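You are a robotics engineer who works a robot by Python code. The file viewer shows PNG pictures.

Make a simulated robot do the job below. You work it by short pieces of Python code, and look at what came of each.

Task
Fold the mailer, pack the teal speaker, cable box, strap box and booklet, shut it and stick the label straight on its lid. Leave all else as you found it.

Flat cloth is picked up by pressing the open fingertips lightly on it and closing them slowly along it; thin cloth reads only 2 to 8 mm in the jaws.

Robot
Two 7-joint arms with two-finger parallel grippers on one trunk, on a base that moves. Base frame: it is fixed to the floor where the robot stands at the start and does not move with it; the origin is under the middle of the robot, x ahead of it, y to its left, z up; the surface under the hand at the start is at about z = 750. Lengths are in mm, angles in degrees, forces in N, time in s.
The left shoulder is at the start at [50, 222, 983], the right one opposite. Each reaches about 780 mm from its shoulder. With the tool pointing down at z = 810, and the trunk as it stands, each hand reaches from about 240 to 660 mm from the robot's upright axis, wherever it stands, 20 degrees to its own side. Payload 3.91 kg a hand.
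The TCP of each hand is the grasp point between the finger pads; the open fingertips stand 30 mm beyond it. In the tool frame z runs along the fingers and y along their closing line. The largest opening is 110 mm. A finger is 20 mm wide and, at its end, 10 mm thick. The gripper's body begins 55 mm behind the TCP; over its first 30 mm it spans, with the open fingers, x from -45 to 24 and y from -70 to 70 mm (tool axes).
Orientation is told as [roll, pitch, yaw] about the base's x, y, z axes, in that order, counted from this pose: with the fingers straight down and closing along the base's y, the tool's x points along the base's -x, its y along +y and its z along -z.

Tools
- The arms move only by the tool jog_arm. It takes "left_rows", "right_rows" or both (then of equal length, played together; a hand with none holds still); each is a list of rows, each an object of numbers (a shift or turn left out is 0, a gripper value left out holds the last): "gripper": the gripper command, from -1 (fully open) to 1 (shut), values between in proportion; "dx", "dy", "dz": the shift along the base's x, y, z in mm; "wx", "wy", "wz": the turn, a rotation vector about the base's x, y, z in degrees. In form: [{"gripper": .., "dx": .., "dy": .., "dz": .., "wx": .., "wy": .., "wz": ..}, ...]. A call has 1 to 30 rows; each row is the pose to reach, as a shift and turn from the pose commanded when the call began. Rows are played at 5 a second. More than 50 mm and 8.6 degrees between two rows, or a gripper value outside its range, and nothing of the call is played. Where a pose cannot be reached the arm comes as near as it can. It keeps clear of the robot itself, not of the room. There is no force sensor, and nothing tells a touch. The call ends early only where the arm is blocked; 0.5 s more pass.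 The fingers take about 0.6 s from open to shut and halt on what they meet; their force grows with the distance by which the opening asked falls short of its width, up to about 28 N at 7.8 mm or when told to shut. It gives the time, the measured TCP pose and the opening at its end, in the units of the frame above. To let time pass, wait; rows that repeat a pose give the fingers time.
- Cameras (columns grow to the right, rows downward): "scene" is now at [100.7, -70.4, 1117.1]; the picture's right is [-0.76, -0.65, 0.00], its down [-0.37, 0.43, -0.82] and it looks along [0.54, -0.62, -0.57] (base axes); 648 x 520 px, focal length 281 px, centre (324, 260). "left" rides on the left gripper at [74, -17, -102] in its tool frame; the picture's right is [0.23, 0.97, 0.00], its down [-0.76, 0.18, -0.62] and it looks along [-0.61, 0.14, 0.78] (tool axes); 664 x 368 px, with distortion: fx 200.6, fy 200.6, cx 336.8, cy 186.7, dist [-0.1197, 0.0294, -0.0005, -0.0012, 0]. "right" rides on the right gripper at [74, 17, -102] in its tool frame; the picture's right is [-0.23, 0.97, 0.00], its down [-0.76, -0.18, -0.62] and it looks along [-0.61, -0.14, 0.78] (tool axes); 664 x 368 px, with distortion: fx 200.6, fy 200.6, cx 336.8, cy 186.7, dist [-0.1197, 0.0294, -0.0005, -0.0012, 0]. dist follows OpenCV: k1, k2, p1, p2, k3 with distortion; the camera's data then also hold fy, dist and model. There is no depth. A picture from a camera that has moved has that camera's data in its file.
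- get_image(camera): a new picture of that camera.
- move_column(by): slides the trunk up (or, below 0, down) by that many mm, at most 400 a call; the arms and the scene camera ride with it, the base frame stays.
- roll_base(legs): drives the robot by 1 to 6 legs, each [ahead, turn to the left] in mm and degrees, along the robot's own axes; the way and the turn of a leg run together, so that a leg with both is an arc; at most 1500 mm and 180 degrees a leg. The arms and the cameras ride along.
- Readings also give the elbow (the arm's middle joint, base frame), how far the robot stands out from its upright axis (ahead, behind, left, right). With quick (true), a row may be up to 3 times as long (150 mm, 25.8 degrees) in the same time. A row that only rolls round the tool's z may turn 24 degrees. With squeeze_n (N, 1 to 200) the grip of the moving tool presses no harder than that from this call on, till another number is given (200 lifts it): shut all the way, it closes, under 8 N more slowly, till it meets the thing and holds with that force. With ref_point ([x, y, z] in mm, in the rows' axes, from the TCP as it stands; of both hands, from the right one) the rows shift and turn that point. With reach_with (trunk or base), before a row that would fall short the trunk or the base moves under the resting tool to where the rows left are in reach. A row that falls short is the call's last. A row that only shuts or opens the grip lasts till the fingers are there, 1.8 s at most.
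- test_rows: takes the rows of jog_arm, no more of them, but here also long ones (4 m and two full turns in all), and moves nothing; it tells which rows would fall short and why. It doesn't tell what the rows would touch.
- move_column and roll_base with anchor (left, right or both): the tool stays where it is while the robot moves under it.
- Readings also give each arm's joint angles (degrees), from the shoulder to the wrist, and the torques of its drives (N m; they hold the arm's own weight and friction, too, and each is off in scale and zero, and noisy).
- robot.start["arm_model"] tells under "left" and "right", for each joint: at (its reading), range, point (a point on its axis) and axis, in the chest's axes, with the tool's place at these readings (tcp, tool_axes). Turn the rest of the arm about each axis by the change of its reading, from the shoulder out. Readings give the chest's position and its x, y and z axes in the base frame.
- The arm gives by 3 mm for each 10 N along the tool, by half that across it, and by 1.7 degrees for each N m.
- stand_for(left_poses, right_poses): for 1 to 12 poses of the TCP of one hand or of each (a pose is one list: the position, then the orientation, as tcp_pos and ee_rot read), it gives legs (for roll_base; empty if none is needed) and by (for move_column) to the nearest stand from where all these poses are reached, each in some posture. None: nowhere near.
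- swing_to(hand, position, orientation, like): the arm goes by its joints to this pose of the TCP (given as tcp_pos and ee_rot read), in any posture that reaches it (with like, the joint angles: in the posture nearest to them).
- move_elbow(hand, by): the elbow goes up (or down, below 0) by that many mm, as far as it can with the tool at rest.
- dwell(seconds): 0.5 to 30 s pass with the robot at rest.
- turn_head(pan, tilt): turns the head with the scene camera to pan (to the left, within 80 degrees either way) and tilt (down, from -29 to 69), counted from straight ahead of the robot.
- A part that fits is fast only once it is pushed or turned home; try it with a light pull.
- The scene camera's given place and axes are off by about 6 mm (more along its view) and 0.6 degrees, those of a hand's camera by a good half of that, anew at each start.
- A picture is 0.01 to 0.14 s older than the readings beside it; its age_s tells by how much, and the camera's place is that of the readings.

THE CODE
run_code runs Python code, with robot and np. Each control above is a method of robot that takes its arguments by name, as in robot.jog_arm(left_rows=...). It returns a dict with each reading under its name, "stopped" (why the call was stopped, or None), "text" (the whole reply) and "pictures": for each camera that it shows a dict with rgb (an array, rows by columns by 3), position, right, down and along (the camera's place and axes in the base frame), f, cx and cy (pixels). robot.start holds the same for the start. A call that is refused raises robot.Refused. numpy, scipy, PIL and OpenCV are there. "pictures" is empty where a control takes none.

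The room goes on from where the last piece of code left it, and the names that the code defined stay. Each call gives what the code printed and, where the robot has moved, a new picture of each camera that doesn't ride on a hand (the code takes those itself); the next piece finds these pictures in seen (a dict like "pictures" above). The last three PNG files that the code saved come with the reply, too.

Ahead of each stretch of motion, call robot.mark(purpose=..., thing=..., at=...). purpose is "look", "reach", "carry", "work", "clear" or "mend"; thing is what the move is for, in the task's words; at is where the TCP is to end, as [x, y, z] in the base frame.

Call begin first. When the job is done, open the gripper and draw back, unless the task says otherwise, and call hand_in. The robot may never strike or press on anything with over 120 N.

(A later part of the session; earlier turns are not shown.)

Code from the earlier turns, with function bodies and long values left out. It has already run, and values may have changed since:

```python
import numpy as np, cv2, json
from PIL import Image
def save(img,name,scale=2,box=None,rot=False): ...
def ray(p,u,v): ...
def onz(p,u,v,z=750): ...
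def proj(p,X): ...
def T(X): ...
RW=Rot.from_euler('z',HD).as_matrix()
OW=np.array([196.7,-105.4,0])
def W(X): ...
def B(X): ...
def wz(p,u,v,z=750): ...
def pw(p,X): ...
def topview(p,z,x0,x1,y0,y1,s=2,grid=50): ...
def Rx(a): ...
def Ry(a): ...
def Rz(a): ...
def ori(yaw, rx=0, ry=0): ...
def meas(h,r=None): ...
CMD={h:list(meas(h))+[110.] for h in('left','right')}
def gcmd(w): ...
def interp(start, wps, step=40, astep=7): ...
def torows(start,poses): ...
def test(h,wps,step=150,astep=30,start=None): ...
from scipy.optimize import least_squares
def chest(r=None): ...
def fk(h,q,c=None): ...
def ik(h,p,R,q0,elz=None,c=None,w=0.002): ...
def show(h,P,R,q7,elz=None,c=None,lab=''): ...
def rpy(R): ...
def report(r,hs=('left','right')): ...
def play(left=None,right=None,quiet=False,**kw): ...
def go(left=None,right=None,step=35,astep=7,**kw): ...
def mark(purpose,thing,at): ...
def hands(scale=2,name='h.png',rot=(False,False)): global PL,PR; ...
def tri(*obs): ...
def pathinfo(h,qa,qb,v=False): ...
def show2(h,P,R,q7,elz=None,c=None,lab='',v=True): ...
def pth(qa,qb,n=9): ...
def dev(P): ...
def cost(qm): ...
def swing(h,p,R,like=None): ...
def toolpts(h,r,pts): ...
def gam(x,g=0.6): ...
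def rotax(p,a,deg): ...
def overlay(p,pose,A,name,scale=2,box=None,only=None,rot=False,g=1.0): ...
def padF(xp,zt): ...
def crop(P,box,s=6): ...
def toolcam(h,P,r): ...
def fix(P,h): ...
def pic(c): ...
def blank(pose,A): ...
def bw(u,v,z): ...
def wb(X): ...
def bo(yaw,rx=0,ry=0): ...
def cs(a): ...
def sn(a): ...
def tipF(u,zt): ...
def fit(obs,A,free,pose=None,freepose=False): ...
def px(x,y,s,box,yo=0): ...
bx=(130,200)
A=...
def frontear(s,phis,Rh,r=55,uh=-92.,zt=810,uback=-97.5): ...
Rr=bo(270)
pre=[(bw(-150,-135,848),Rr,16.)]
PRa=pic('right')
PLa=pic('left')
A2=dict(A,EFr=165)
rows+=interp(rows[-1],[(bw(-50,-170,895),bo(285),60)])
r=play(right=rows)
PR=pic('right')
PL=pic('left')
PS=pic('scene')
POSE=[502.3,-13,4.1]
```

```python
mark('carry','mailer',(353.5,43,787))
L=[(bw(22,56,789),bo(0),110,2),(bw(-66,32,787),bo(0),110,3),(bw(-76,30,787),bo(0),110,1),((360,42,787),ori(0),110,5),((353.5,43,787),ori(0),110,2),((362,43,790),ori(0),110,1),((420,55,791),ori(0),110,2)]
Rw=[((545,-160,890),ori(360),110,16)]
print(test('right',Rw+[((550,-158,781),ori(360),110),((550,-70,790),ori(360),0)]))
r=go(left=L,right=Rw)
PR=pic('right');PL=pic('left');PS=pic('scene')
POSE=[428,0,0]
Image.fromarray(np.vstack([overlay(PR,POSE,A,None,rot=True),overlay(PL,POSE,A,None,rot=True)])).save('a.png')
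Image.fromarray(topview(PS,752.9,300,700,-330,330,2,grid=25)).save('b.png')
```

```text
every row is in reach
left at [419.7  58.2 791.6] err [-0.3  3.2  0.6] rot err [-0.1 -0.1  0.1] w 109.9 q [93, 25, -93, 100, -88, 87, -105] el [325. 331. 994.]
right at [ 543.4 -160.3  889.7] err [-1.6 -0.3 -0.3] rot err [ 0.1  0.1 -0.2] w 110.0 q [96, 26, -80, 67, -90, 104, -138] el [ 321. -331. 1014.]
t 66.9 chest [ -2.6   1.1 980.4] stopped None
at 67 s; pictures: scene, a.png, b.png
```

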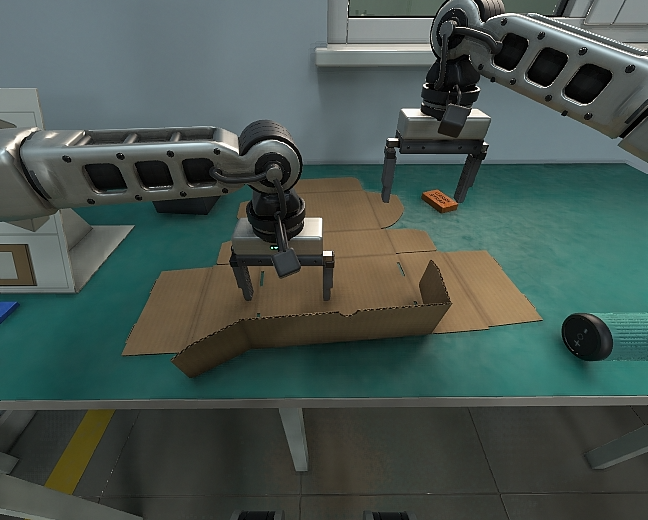

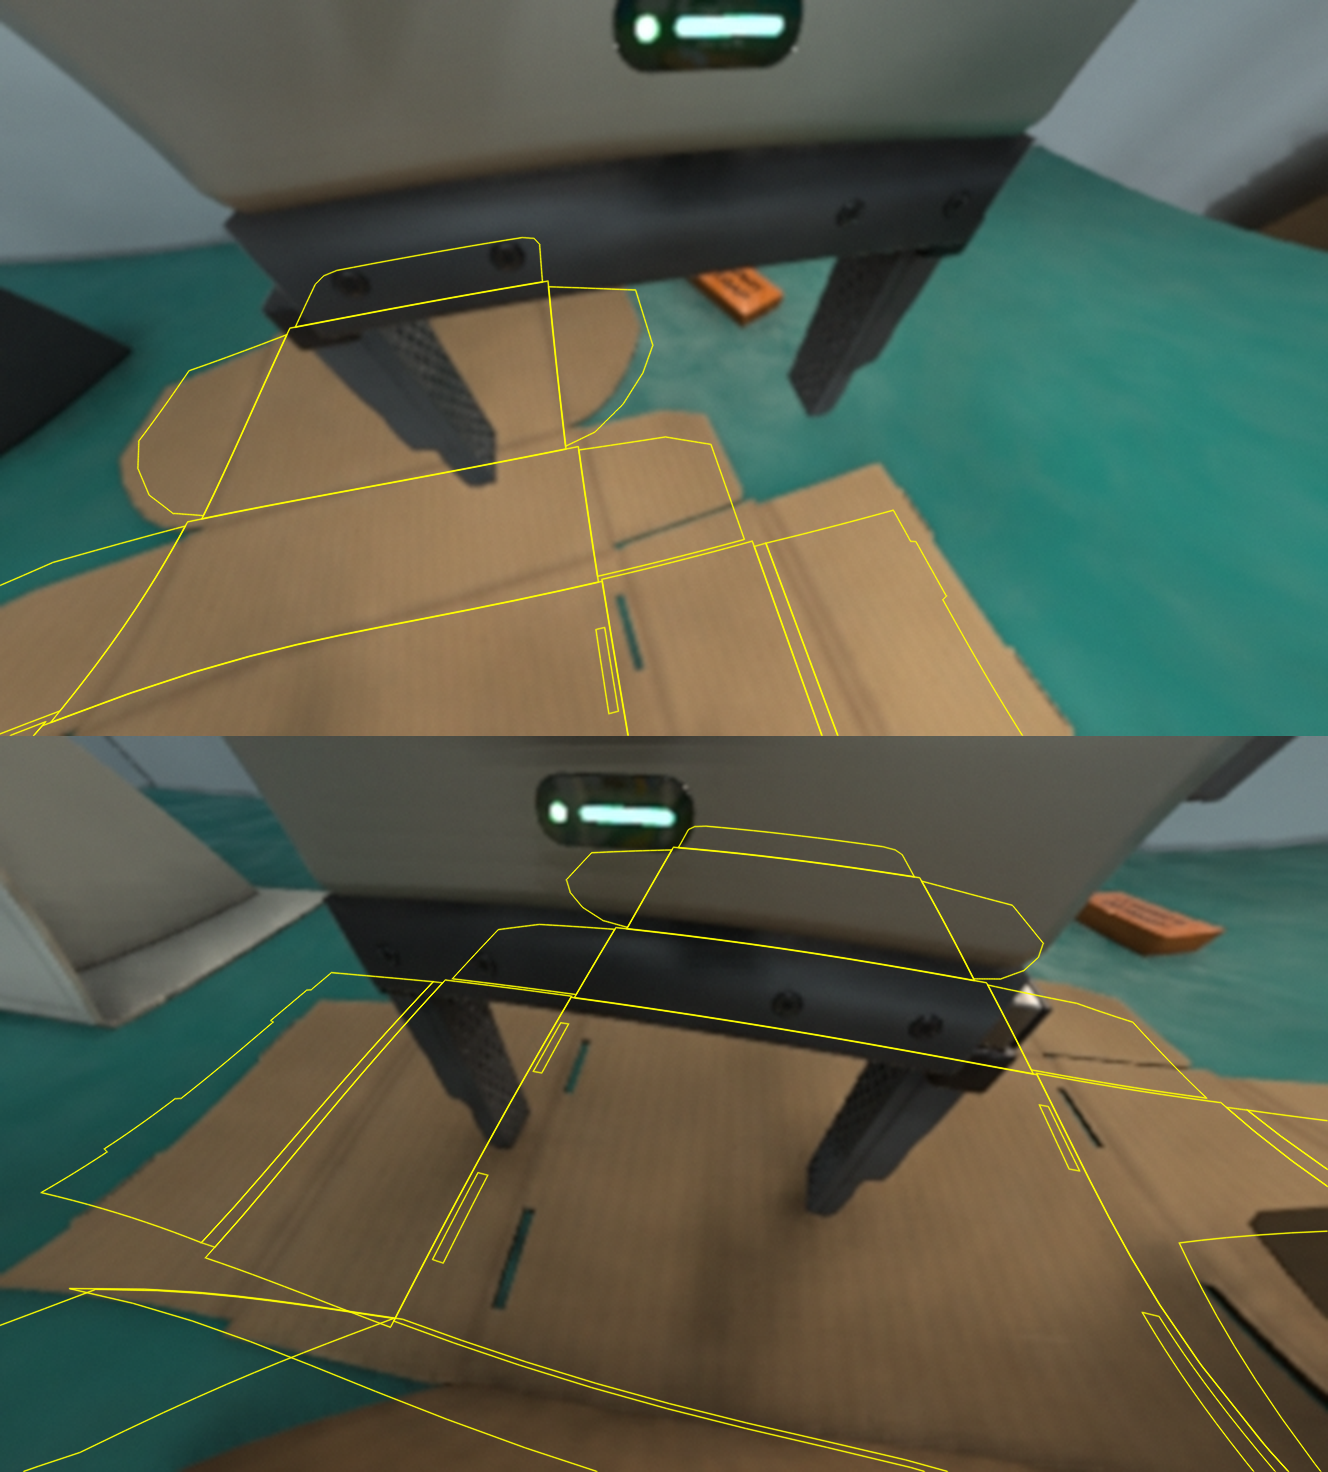

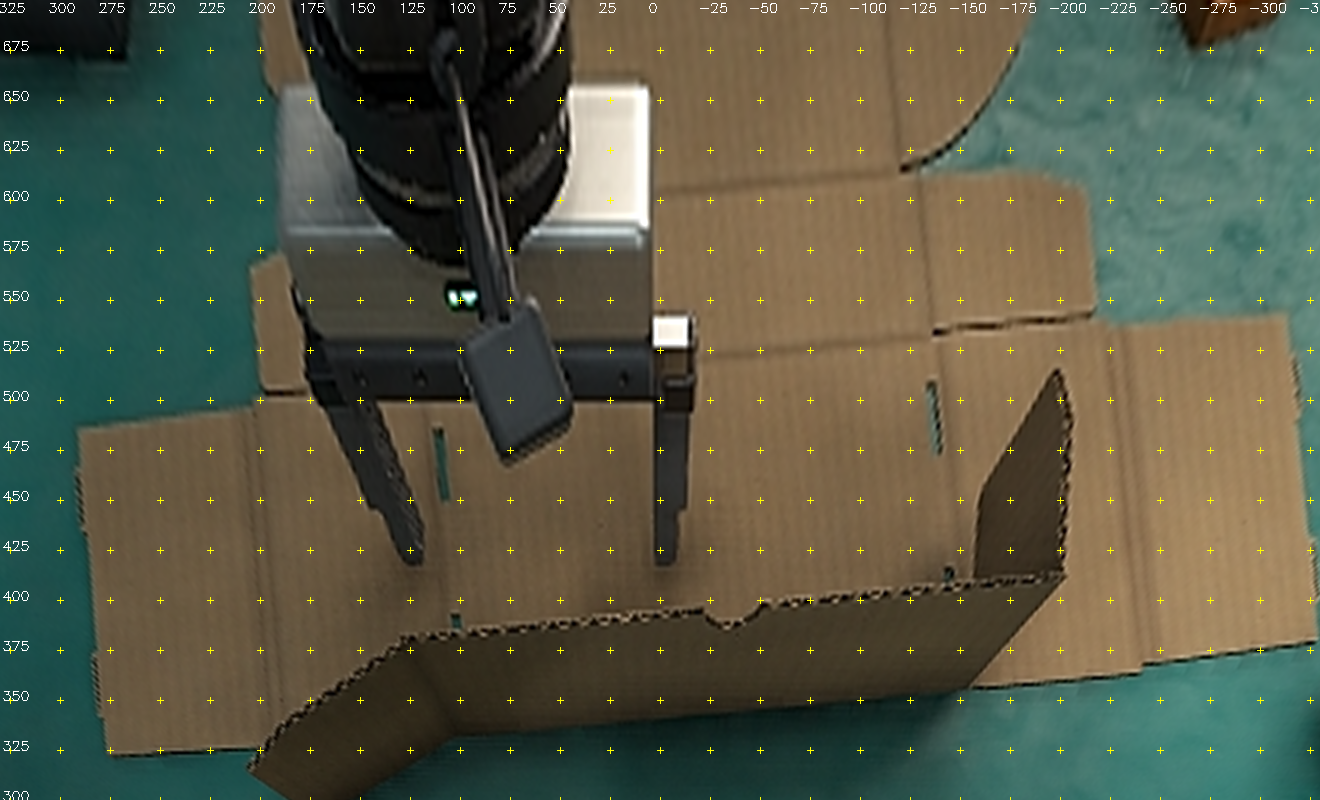

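```python
def slots(P,pose):
    s=3; x0,x1,y0,y1=pose[0]-110,pose[0]+110,pose[1]-170,pose[1]+170
    im=topview(P,752.6,x0,x1,y0,y1,s,grid=0).astype(float)
    rr=im[...,0]; bg=cv2.morphologyEx(rr.astype(np.float32),cv2.MORPH_CLOSE,np.ones((3,33),np.uint8))
    m=((rr<0.72*bg)&(bg>50)).astype(np.uint8)
    n,lab,st,cen=cv2.connectedComponentsWithStats(m); out=[]
    for i in range(1,n):
        if 31*s<st[i,3]<42*s and st[i,2]<13*s:
            out.append((x1-(st[i,1]+st[i,3]/2)/s,y1-cen[i][0]/s))
    return out
def fitpose(Ps,pose):
    pts=[]
    for P in Ps:
        o=slots(P,pose); print(np.round(o,1).tolist()); pts+=o
    ref=np.array([(u,v) for u in(-46,46) for v in(-122.2,122.2)])
    def f(x):
        Q=ref@Rz(x[2])[:2,:2].T+x[:2]
        return np.concatenate([p-Q[np.argmin(np.linalg.norm(Q-p,axis=1))] for p in np.array(pts)])
    s=least_squares(f,np.array(pose[:3],float),loss='soft_l1',f_scale=2); print(s.x.round(1),s.fun.round(1)); return list(s.x)
POSE=fitpose([PL,PR,PS],[431,-18,5.4])
Image.fromarray(np.vstack([overlay(PR,POSE,A,None,rot=True),overlay(PL,POSE,A,None,rot=True)])).save('a.png')
```

```text
[[489.5, -138.7], [465.2, 105.3], [373.2, 96.6]]
[[487.7, -135.9]]
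[[491.5, -137.8], [468.2, 109.6]]
[431.9 -20.1   5.6] [-0.1 -1.5 -0.6 -0.7 -1.  -0.4 -1.9  1.3  1.9 -0.6  2.4  3.6]
at 67 s; pictures: a.png
```

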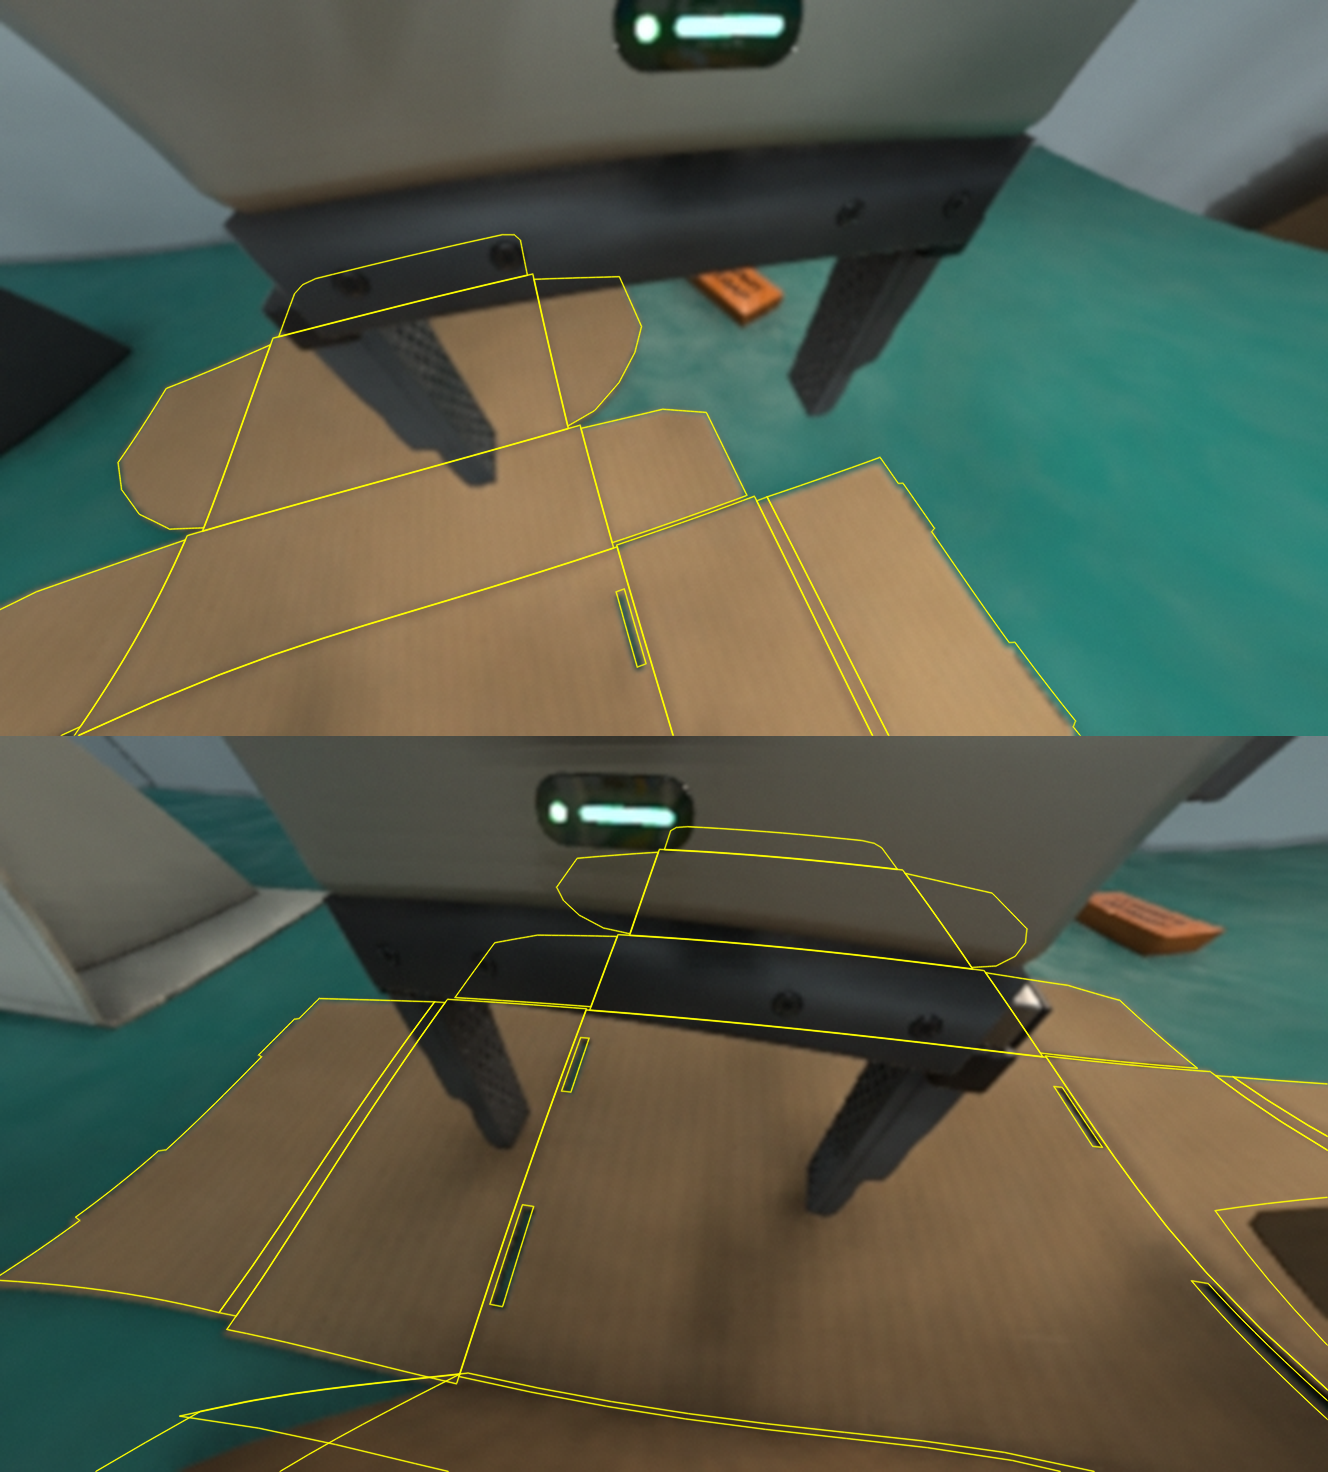

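```python
def bview(P,z,u0,u1,v0,v1,s=6,grid=10):
    us=np.arange(u1,u0,-1/s); vs=np.arange(v1,v0,-1/s); VV,UU=np.meshgrid(vs,us)
    X=np.stack([UU.ravel(),VV.ravel(),np.zeros(UU.size)],1)@Rz(POSE[2]).T+np.array([POSE[0],POSE[1],z])
    uv=proj(P,X@RW.T+OW).astype(np.float32)
    im=np.ascontiguousarray(cv2.remap(gam(P['rgb'],0.8),uv[:,0].reshape(UU.shape),uv[:,1].reshape(UU.shape),cv2.INTER_CUBIC))
    for u in np.arange(np.ceil(u0/grid)*grid,u1,grid):
        for v in np.arange(np.ceil(v0/grid)*grid,v1,grid): cv2.drawMarker(im,(int((v1-v)*s),int((u1-u)*s)),(255,255,0),cv2.MARKER_CROSS,5,1)
        cv2.putText(im,str(int(u)),(2,int((u1-u)*s)),0,0.4,(255,255,255),1)
    for v in np.arange(np.ceil(v0/grid)*grid,v1,grid): cv2.putText(im,str(int(v)),(int((v1-v)*s)-12,12),0,0.4,(255,255,255),1)
    return im
mark('reach','mailer right back ear',bw(122,-161,781))
Rb=bo(360,2)
r=go(left=[(bw(0,55,790),bo(0),110,2),(bw(0,55,775),bo(0),110,3)],right=[(bw(122,-161,800),Rb,110,4),(bw(122,-161,786),Rb,110,1),(bw(122,-161,780.5),Rb,110,2)])
print(r['right_joint torques'], wb(meas('right')[0]))
PR=pic('right');PL=pic('left')
Image.fromarray(bview(PR,752.6,70,170,-240,-100,8)).save('a.png')
```

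```text
left at [427.6  35.5 782.4] err [1.1 0.9 7.4] rot err [-0.1 -0.2 -0.1] w 109.8 q [92, 20, -94, 95, -89, 87, -100] el [332. 309. 983.]
right at [ 568.4 -166.6  782.2] err [-0.6  1.9  1.7] rot err [-0.3  0.2 -0.1] w 110.0 q [86, 24, -83, 61, -94, 92, -149] el [ 327. -327.  960.]
t 68.6 chest [ -3.8   1.1 980.2] stopped None
[15.08, -0.13, 4.5, 0.22, -0.24, -0.15, -0.03] [ 121.60662381 -159.08304395  782.2       ]
at 69 s; pictures: scene, a.png
```

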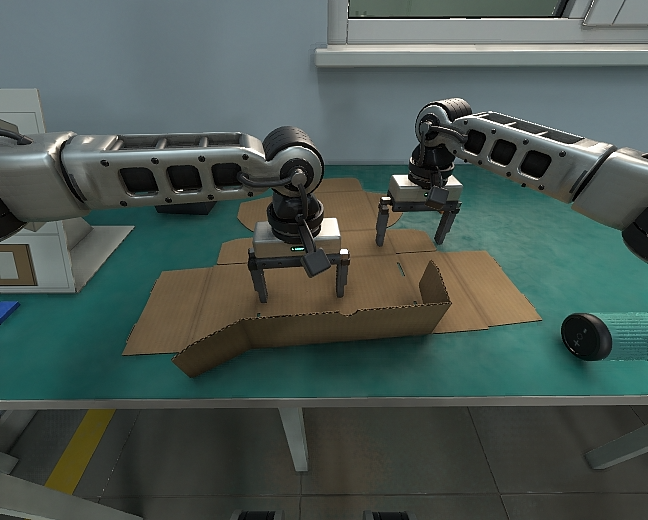

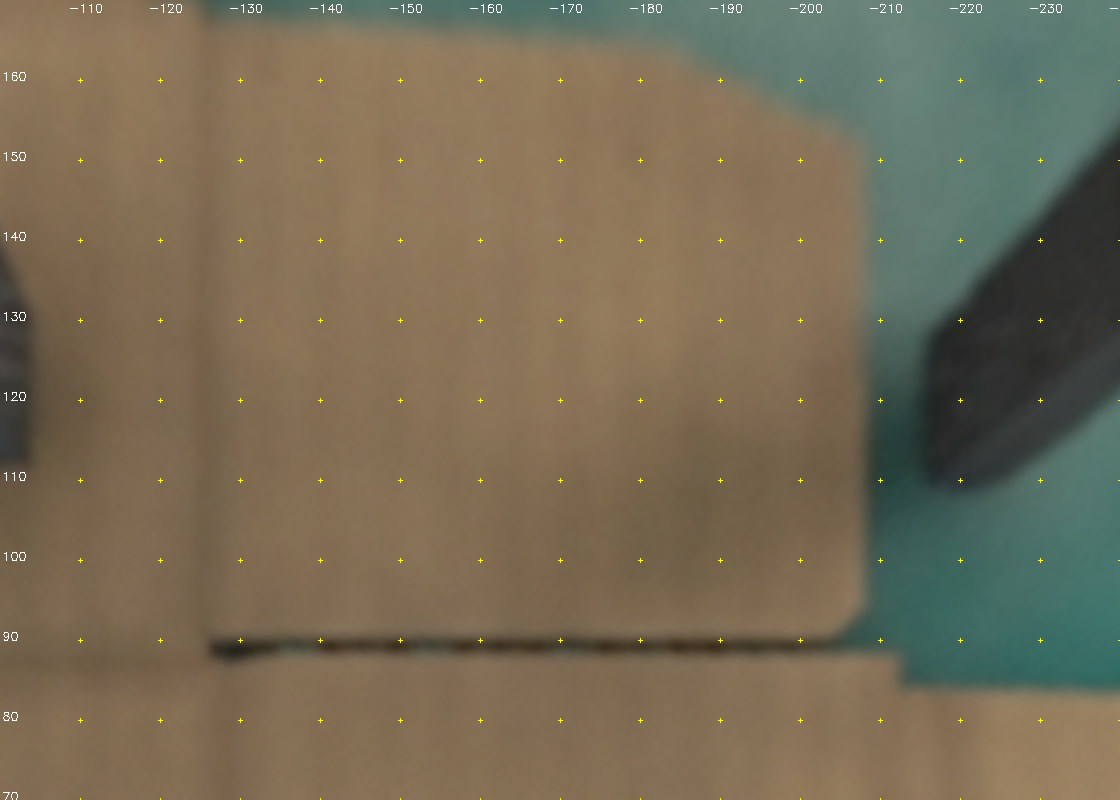

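```python
YAW={-1:360,1:0}
def padpose(s,u,av,z,w,tilt,pitch=0):   # outer pad's lower edge at |v|=av on side s
    R=bo(YAW[s],-s*tilt,pitch)
    return (bw(u,s*av,z)-R@np.array([0,s*w/2,30.]),R,float(w))
def lift_rows(s,u,H,E,ths,pre=3.0,z0=748.6,w=110):
    L=E-H; rows=[padpose(s,u,E+1,z0,w,2),padpose(s,u,E-pre,z0,w,2),padpose(s,u,E-pre,z0,w,2)]
    for i,t in enumerate(ths): rows.append(padpose(s,u,H+L*cs(t)-pre-min(i+1,3)*0.6,z0+0.7+L*sn(t),w,2))
    return rows
def backear_rows(s,u=122,E=208,last=166.5):
    rows=lift_rows(s,u,125,E,(9,18,27,36,44,51))
    rows+=[padpose(s,u,av,z,w,t) for av,z,w,t in [(161,819,100,4),(148,818,88,6),(135,815,74,9)]]
    for th,w,t in [(92,62,12),(106,50,15),(120,42,18),(134,38,20),(147,36,20),(158,36,20),(last,36,20),(last,36,20)]:
        rows.append(padpose(s,u,125+61*cs(th),751.5+61*sn(th),w,t))
    return rows
rows=backear_rows(-1)
mark('work','mailer right back ear',rows[-1][0])
r=play(right=rows)
print(r['right_joint torques'])
PRa=pic('right')
back=[padpose(-1,122,125+62*cs(th),751.5+62*sn(th),w,t) for th,w,t in [(150,38,20),(130,42,18),(110,50,14),(92,58,10),(76,66,6)]]
back+=interp(back[-1],[(bw(100,-125,878),bo(360),80)])
mark('clear','mailer right back ear',back[-1][0])
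r=play(right=back)
PR=pic('right');PL=pic('left');PS=pic('scene')
POSE=fitpose([PL,PR],POSE)
A['EBr']=83
Image.fromarray(np.vstack([overlay(PRa,POSE,dict(A,EBr=165),None,rot=True),overlay(PR,POSE,A,None,rot=True)])).save('a.png')
```

```text
left at [427.6  35.5 782.4] err [1.1 0.9 7.4] rot err [-0.1 -0.1 -0.1] w 109.8 q [92, 20, -94, 95, -89, 87, -100] el [332. 309. 983.]
right at [560.3 -67.3 801.7] err [ 1.2 -0.3  1.6] rot err [-0.3 -0.   0.2] w 35.5 q [82, 19, -75, 60, -86, 86, -146] el [ 334. -296.  946.]
t 73.8 chest [ -3.6   1.1 980.1] stopped None
[16.58, -0.62, 5.26, 1.37, 0.3, -0.09, -0.04]
left at [427.6  35.5 782.4] err [1.1 0.9 7.4] rot err [-0.1 -0.1 -0.1] w 109.8 q [92, 20, -94, 95, -89, 87, -100] el [332. 309. 983.]
right at [ 543.7 -135.9  876.6] err [ 0.1 -1.2 -1.4] rot err [ 0.  -0.   0.1] w 79.7 q [95, 23, -80, 67, -90, 102, -142] el [ 327. -318. 1004.]
t 75.8 chest [ -3.6   1.1 980.1] stopped None
[[490.9, -138.2], [466.2, 106.9], [373.5, 98.1]]
[[489.2, -137.2]]
[432.1 -19.8   5.6] [ 1.1 -1.3  0.3  0.6 -0.8  0.8 -0.6 -0.3]
at 76 s; pictures: scene, a.png
```

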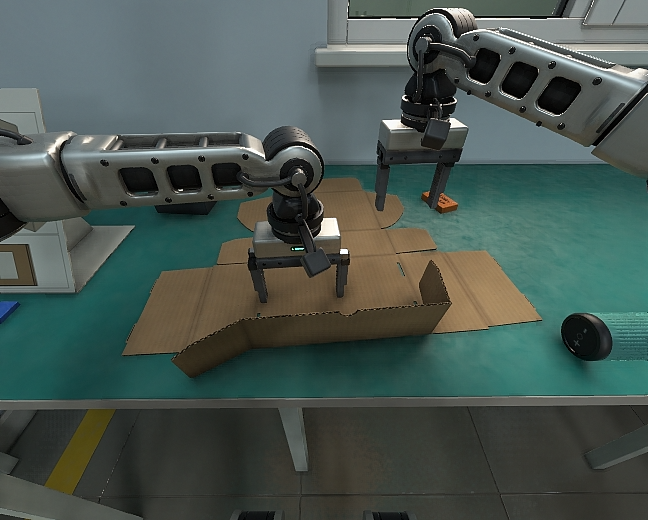

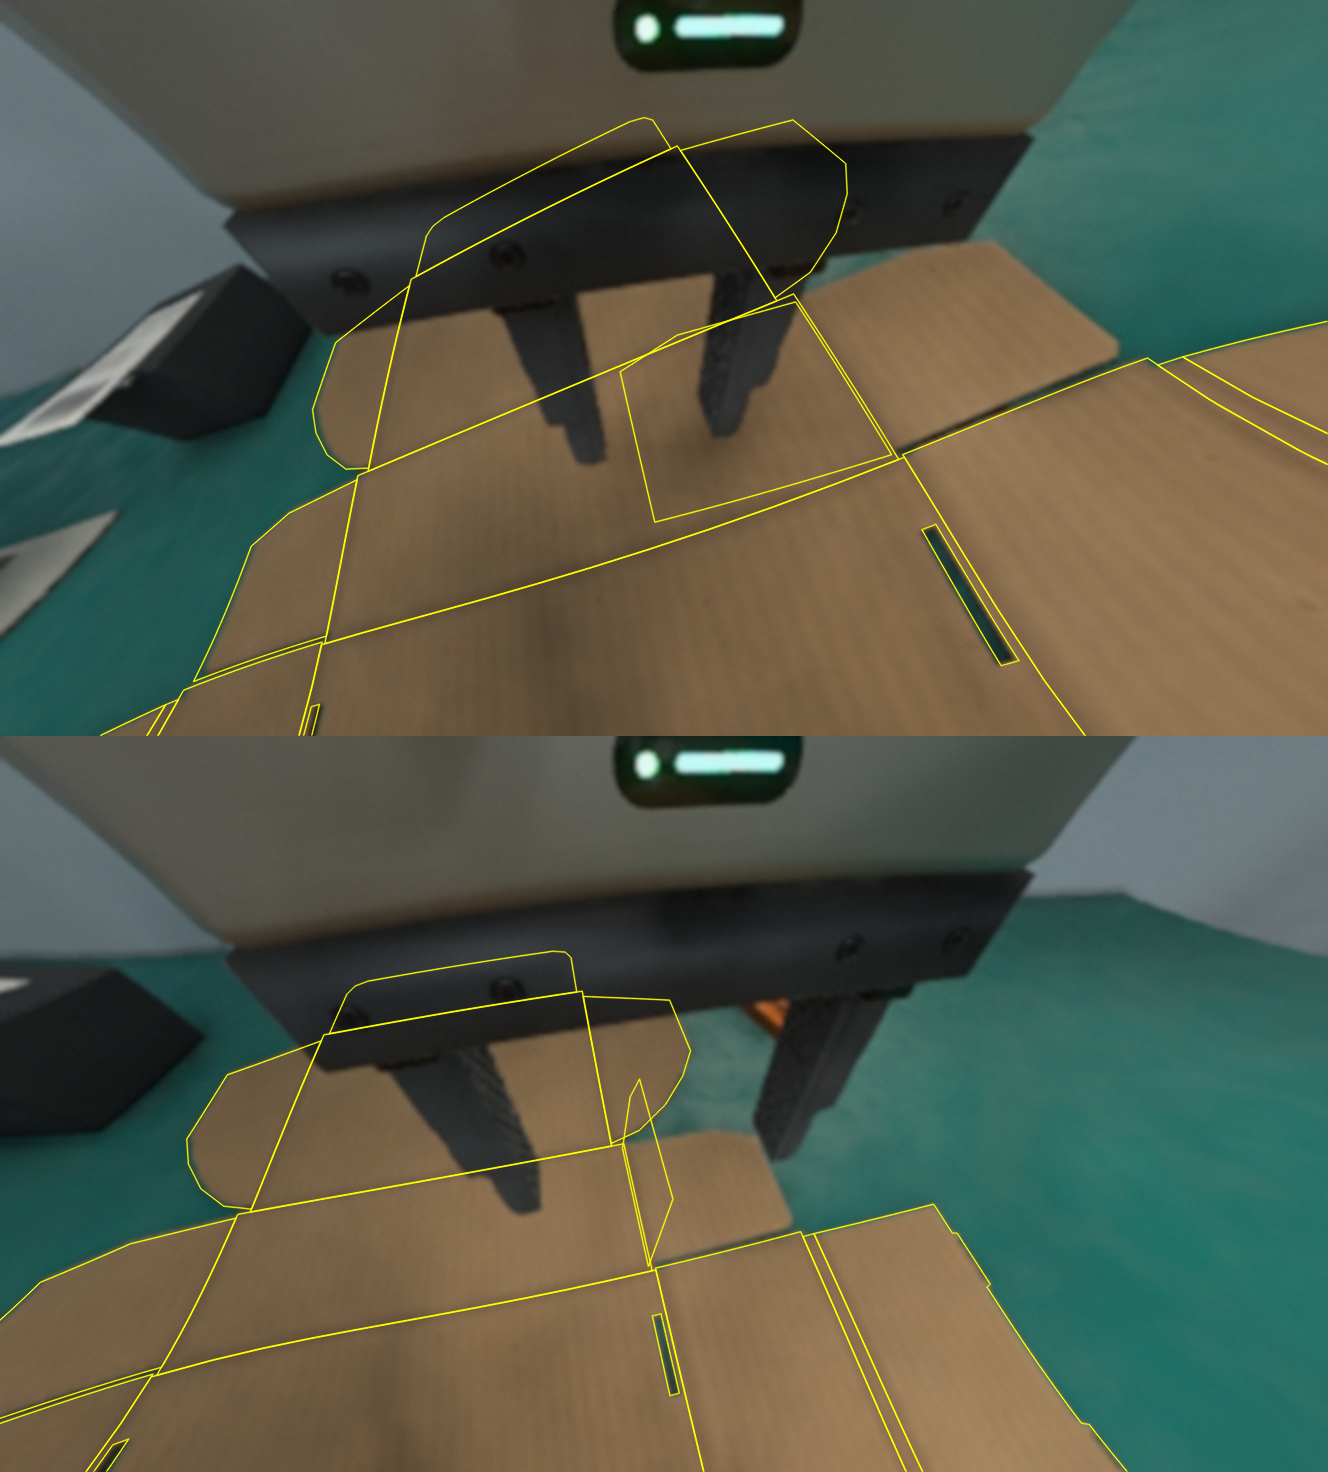

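```python
mark('mend','mailer right back ear',bw(122,-150,781))
rows=interp(CMD['right'],[padpose(-1,122,215,775,110,2)+(4,),padpose(-1,122,214,756,110,2),padpose(-1,122,213,749,110,2)+(2,)])
r=play(right=rows)
print(r['right_joint torques'], wb(meas('right')[0]))
PR=pic('right'); im1=bview(PR,752.6,70,170,-240,-100,8)
r=play(right=[padpose(-1,122,av,749,110,2) for av in (207,202.5,202.5)])
print(r['right_joint torques'], wb(meas('right')[0]))
PR=pic('right'); Image.fromarray(np.vstack([im1,bview(PR,752.6,70,170,-240,-100,8)])).save('a.png')
```

```text
left at [427.6  35.5 782.4] err [1.1 0.9 7.4] rot err [-0.1 -0.2 -0.1] w 109.8 q [92, 20, -94, 95, -89, 87, -100] el [332. 309. 983.]
right at [ 570.1 -166.4  782.2] err [ 1.1 -0.1  1.3] rot err [ 0.1 -0.2  0.1] w 109.6 q [85, 25, -83, 61, -94, 91, -150] el [ 324. -326.  961.]
t 77.3 chest [ -3.7   1.1 980.1] stopped None
[14.3, -0.43, 4.25, 0.3, -0.16, -0.2, -0.02] [ 123.07446023 -159.32961214  782.2       ]
left at [427.6  35.5 782.4] err [1.1 0.9 7.4] rot err [-0.1 -0.2 -0.1] w 109.8 q [92, 20, -94, 95, -89, 87, -100] el [332. 309. 983.]
right at [ 567.8 -158.8  781.7] err [-0.2 -3.   0.8] rot err [-0.3 -0.3  0.1] w 110.2 q [86, 24, -83, 61, -95, 92, -148] el [ 329. -322.  958.]
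t 78.1 chest [ -3.8   1.  980.1] stopped None
[14.66, -2.44, 4.73, 1.4, 0.75, -0.43, 0.05] [ 121.53516312 -151.59394382  781.7       ]
at 78 s; pictures: scene, a.png
```

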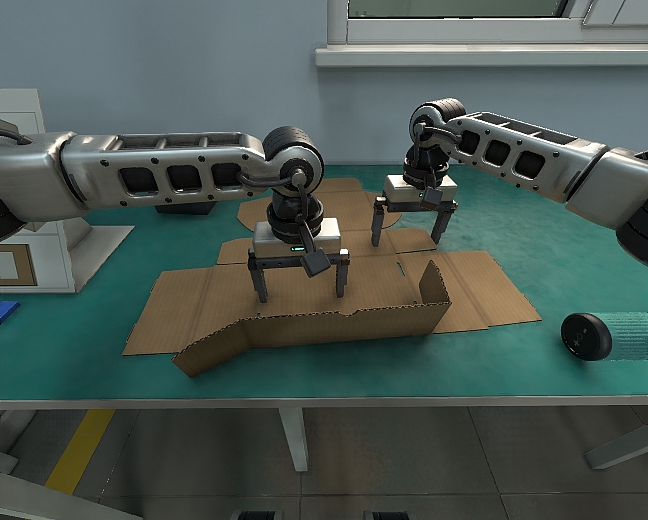

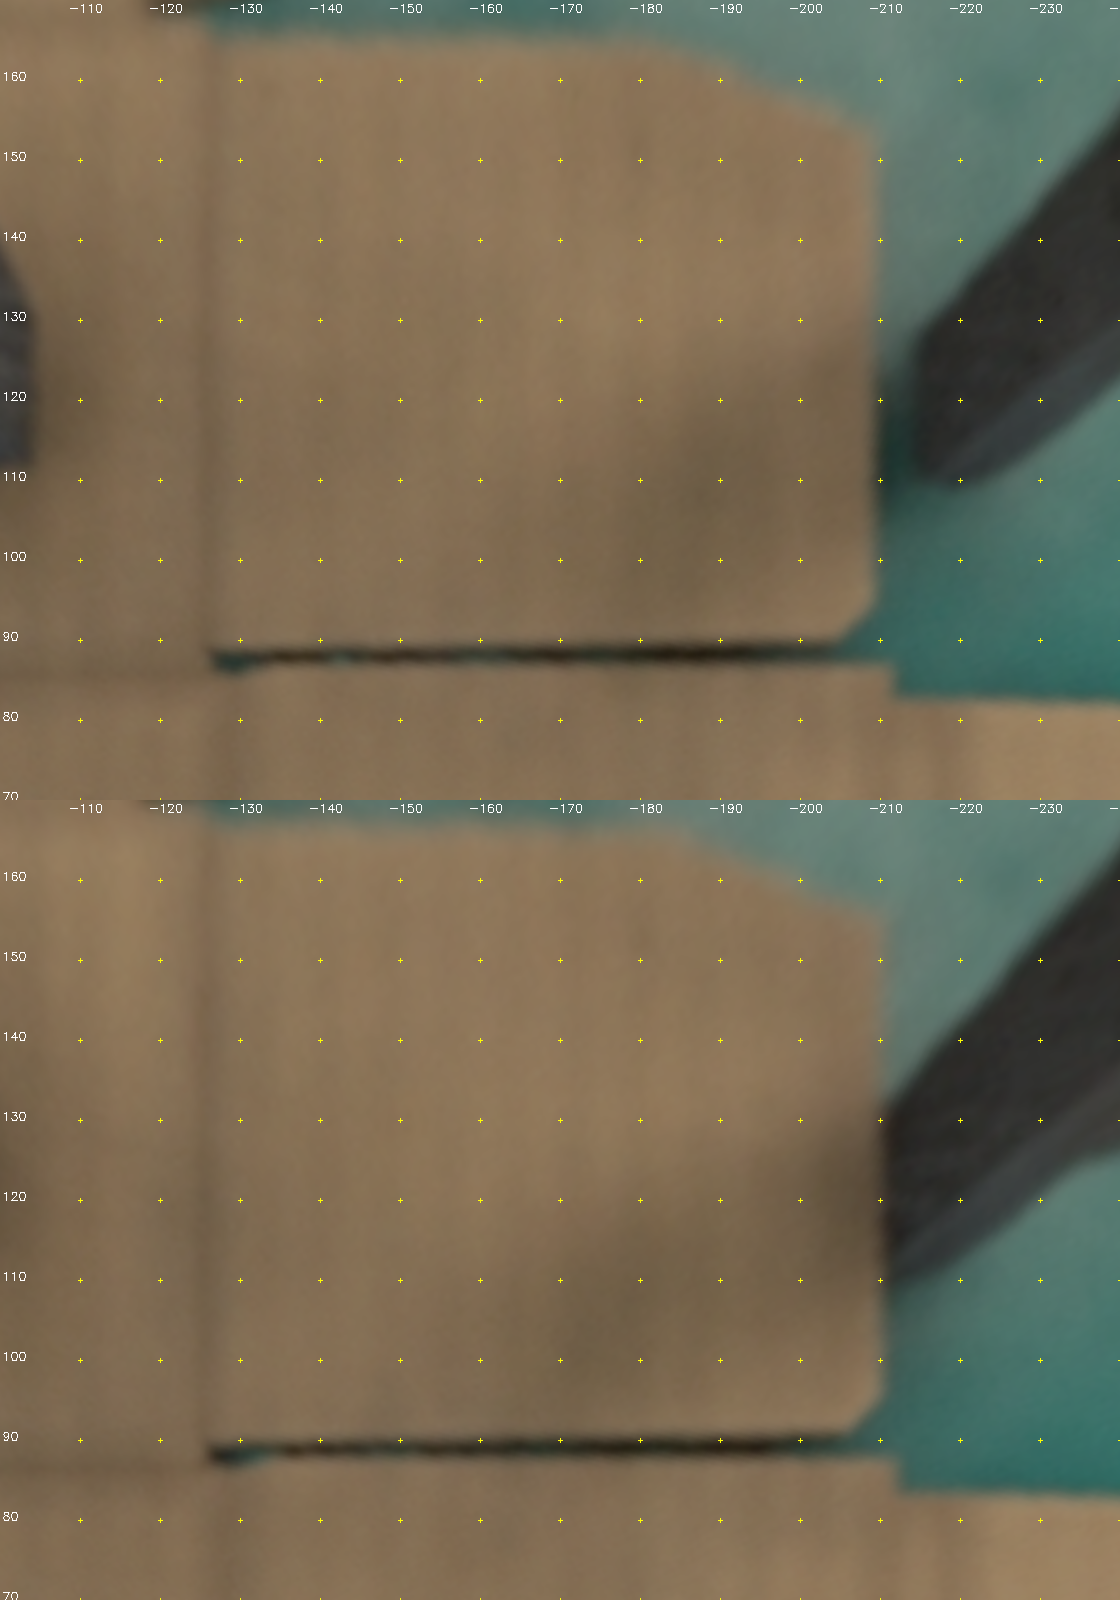

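```python
def backear_rows(s,u=122,E=206,last=167,pre=4.0):
    rows=lift_rows(s,u,123,E,(9,18,27,36,44,51),pre=pre)[3:]
    rows+=[padpose(s,u,av,z,w,t) for av,z,w,t in [(158,819,100,4),(146,818,88,6),(134,815,74,9)]]
    for th,w,t in [(92,62,12),(106,50,15),(120,42,18),(134,38,20),(147,36,20),(158,36,20),(last,36,20),(last,36,20)]:
        rows.append(padpose(s,u,124+61*cs(th),751.5+61*sn(th),w,t))
    return rows
rows=backear_rows(-1)
mark('work','mailer right back ear',rows[-1][0])
r=play(right=rows)
print(r['right_joint torques'])
PRa=pic('right')
overlay(PRa,POSE,dict(A,EBr=165),'a.png',rot=True)
```

```text
left at [427.6  35.5 782.4] err [1.1 0.9 7.4] rot err [-0.1 -0.2 -0.1] w 109.8 q [92, 20, -94, 95, -89, 87, -100] el [332. 309. 983.]
right at [560.  -65.3 799.1] err [ 0.9  0.3 -0.5] rot err [0.2 0.  0.1] w 36.5 q [82, 19, -75, 60, -86, 86, -146] el [ 333. -302.  945.]
t 81.7 chest [ -3.7   1.1 980.1] stopped None
[15.61, -0.56, 5.12, 1.16, 0.13, -0.34, -0.01]
at 82 s; pictures: scene, a.png
```

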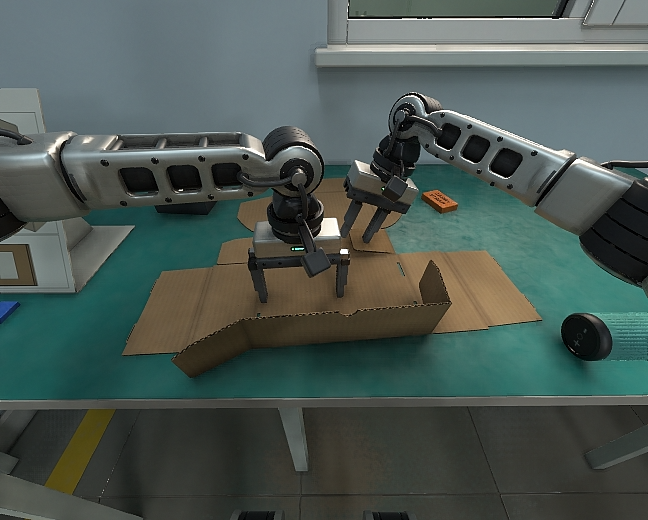

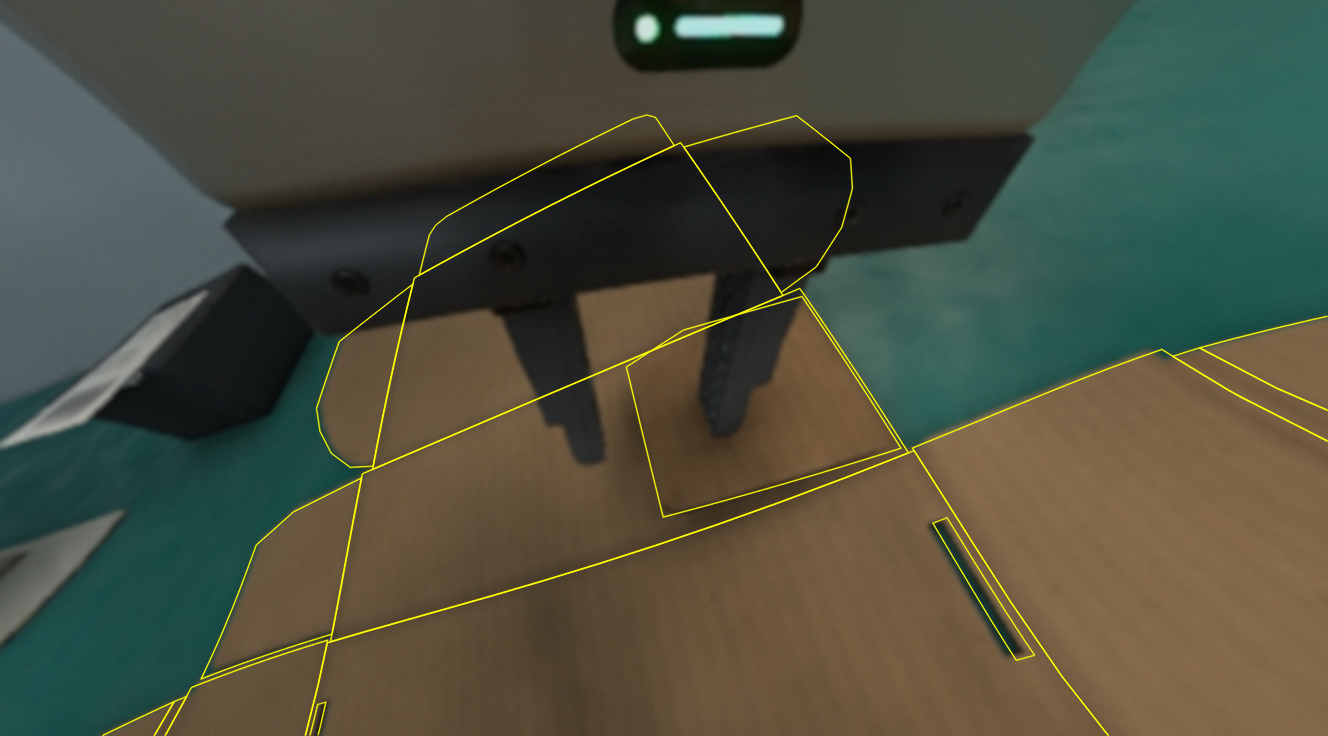

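```python
back=[padpose(-1,122,124+62*cs(th),751.5+62*sn(th),w,t) for th,w,t in [(150,38,20),(130,42,18),(110,50,14),(92,58,10),(76,66,6)]]
back+=interp(back[-1],[(bw(110,-125,872),bo(360),80)])
mark('clear','mailer right back ear',back[-1][0])
Lr=interp(CMD['left'],[(bw(0,55,800),bo(0),110,2),(bw(-5,60,875),bo(8),80,3),(bw(-60,100,885),bo(30),50)])
r=play(left=Lr,right=back)
PR=pic('right');PL=pic('left');PS=pic('scene')
POSE=fitpose([PL,PR],POSE)
mark('reach','mailer left front ear',bw(-152,135,850))
r=go(left=[(bw(-140,128,880),bo(80),20),(bw(-152,135,852),bo(90),16)],right=[(bw(30,-55,868),bo(360),110,3),(bw(18,-45,800),bo(360),110,3),(bw(18,-45,785),bo(360),110,1),(bw(18,-45,774.5),bo(360),110,3)])
PR=pic('right');PL=pic('left');PS=pic('scene')
POSE=fitpose([PL,PR],POSE)
Image.fromarray(np.vstack([overlay(PL,POSE,A,None),overlay(PS,POSE,A,None,2.8,(100,200,574,400))[:,:1328] if False else cv2.resize(overlay(PS,POSE,A,None,2.8,(100,200,574,400)),(1328,560))])).save('a.png')
```

```text
left at [363.9  75.2 884.3] err [ 1.3  1.3 -0.7] rot err [-0.2  0.1 -0.2] w 49.6 q [103, 30, -87, 112, -75, 95, -62] el [ 308.  357. 1044.]
right at [ 553.4 -132.9  870.6] err [-0.4  0.6 -1.4] rot err [ 0.  -0.1  0.1] w 80.2 q [94, 21, -81, 64, -91, 101, -143] el [ 331. -311. 1007.]
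t 83.9 chest [ -1.9   1.4 982.4] stopped None
[[487.4, -137.5], [371.6, 94.6]]
[[489.6, -135.9]]
[429.9 -20.8   6.2] [-1.5 -0.2  0.5 -1.1  0.7  1.5]
left at [265.6  99.3 852.1] err [1.4 2.3 0.1] rot err [-0.1  0.1 -0.2] w 15.6 q [108, 37, -92, 136, -74, 86, 14] el [ 284.  386. 1054.]
right at [452.2 -63.4 782.9] err [-0.5  0.3  8.4] rot err [-0.1 -0.   0. ] w 109.6 q [85, 24, -86, 92, -94, 92, -118] el [ 328. -321.  961.]
t 86.9 chest [ -3.1   1.3 982.7] stopped None
[[468.3, 105.1], [375.9, 95.6]]
[[466.4, 107.6], [397.8, -145.3]]
[432.7 -20.1   5.3] [ 1.  -0.7  0.2 -1.8 -0.9  1.7 -0.3  0.7]
at 87 s; pictures: scene, a.png
```

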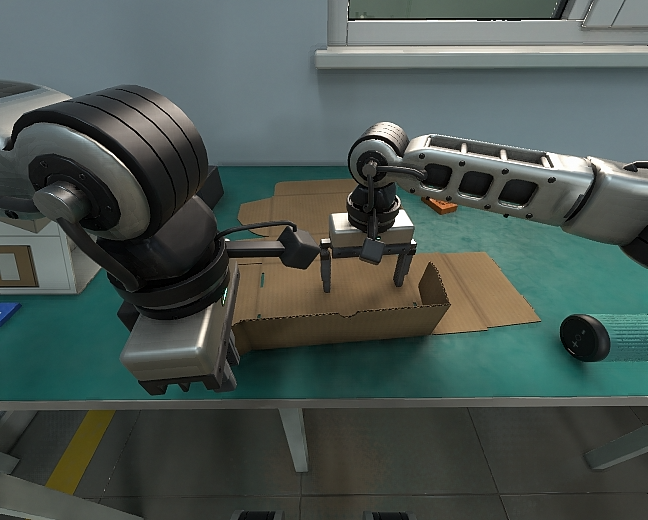

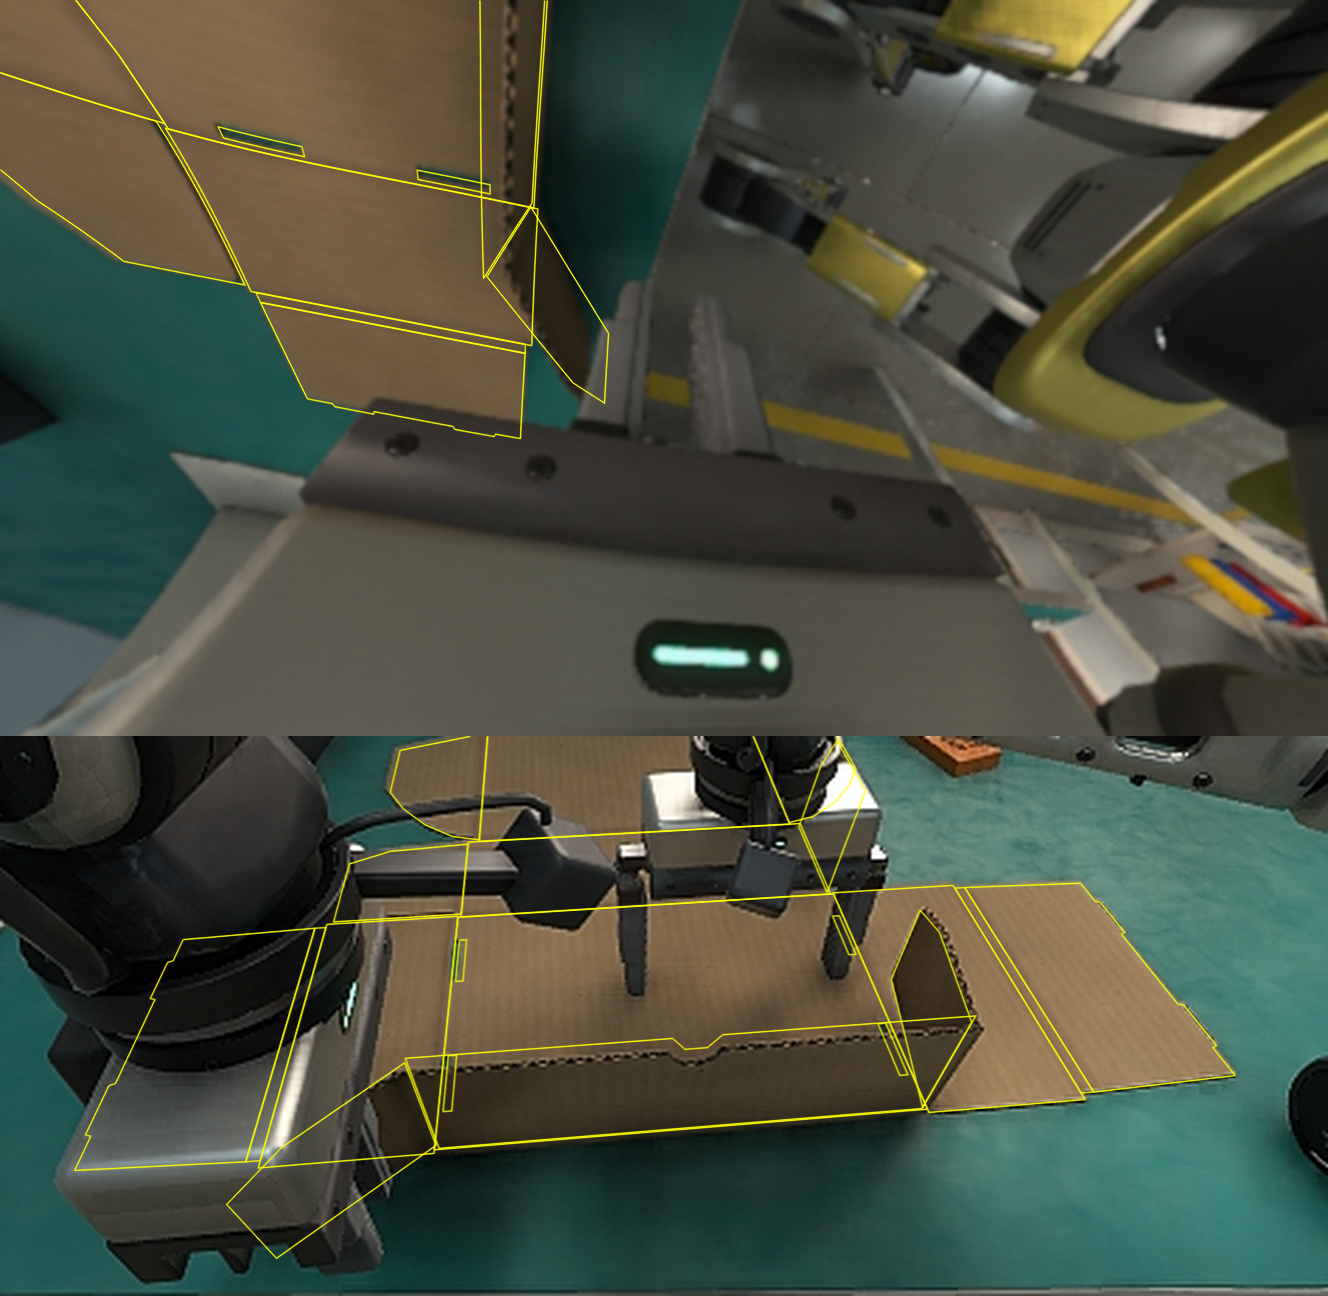

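```python
Rl=bo(90)
rows=frontear(1,[-36,-20,-2,16,35,55,72],Rl,uh=-93)+frontear(1,[88,104],Rl,uh=-89,uback=-96)+frontear(1,[120,135,148,159,166,166],Rl,uh=-87,uback=-91)
mark('work','mailer left front ear',rows[-1][0])
r=play(left=rows)
PLa=pic('left')
rows=frontear(1,[150,130,110,90,72],Rl,uh=-87,uback=-94)
rows=[(p+np.array([0,0,dz]),R,w) for (p,R,w),dz in zip(rows,(0,0,2,6,16))]
rows+=interp(rows[-1],[(bw(-55,168,890),bo(75),70),(bw(20,165,890),bo(40),100)])
mark('reach','mailer left back ear',bw(122,161,781))
r=play(left=rows)
PR=pic('right');PL=pic('left');PS=pic('scene')
POSE=fitpose([PL,PR],POSE)
A.update(F=83,EFl=83)
Image.fromarray(np.vstack([overlay(PLa,POSE,dict(A,F=89,EFl=165),None),overlay(PL,POSE,A,None)])).save('a.png')
overlay(PS,POSE,A,'b.png',3,(100,180,574,400))
```

```text
left at [346.8  49.1 840.9] err [1.1 3.1 0.9] rot err [-0.2 -0.  -0.1] w 20.7 q [103, 26, -94, 114, -78, 86, 3] el [ 317.  336. 1045.]
right at [452.7 -63.3 782.9] err [-0.   0.3  8.4] rot err [-0.1 -0.1 -0.2] w 109.6 q [86, 24, -86, 92, -94, 92, -118] el [ 329. -323.  960.]
t 90.8 chest [ -3.4   1.6 979.9] stopped None
left at [438.9 147.8 890.7] err [1.4 1.8 0.7] rot err [-0.1  0.3 -0.2] w 100.1 q [103, 38, -89, 99, -78, 97, -73] el [ 290.  395. 1041.]
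right at [452.7 -63.3 782.9] err [-0.   0.3  8.4] rot err [-0.1 -0.1 -0.2] w 109.6 q [85, 24, -86, 92, -94, 92, -118] el [ 328. -321.  963.]
t 94.1 chest [ -3.9   1.  984.3] stopped None
[[466.9, 105.1], [374.5, 96.5]]
[[467.5, 107.3], [398.7, -145.5]]
[432.8 -20.    5.5] [ 0.1 -1.  -0.7 -0.7  0.7  1.2 -0.1  0.6]
at 94 s; pictures: scene, a.png, b.png
```

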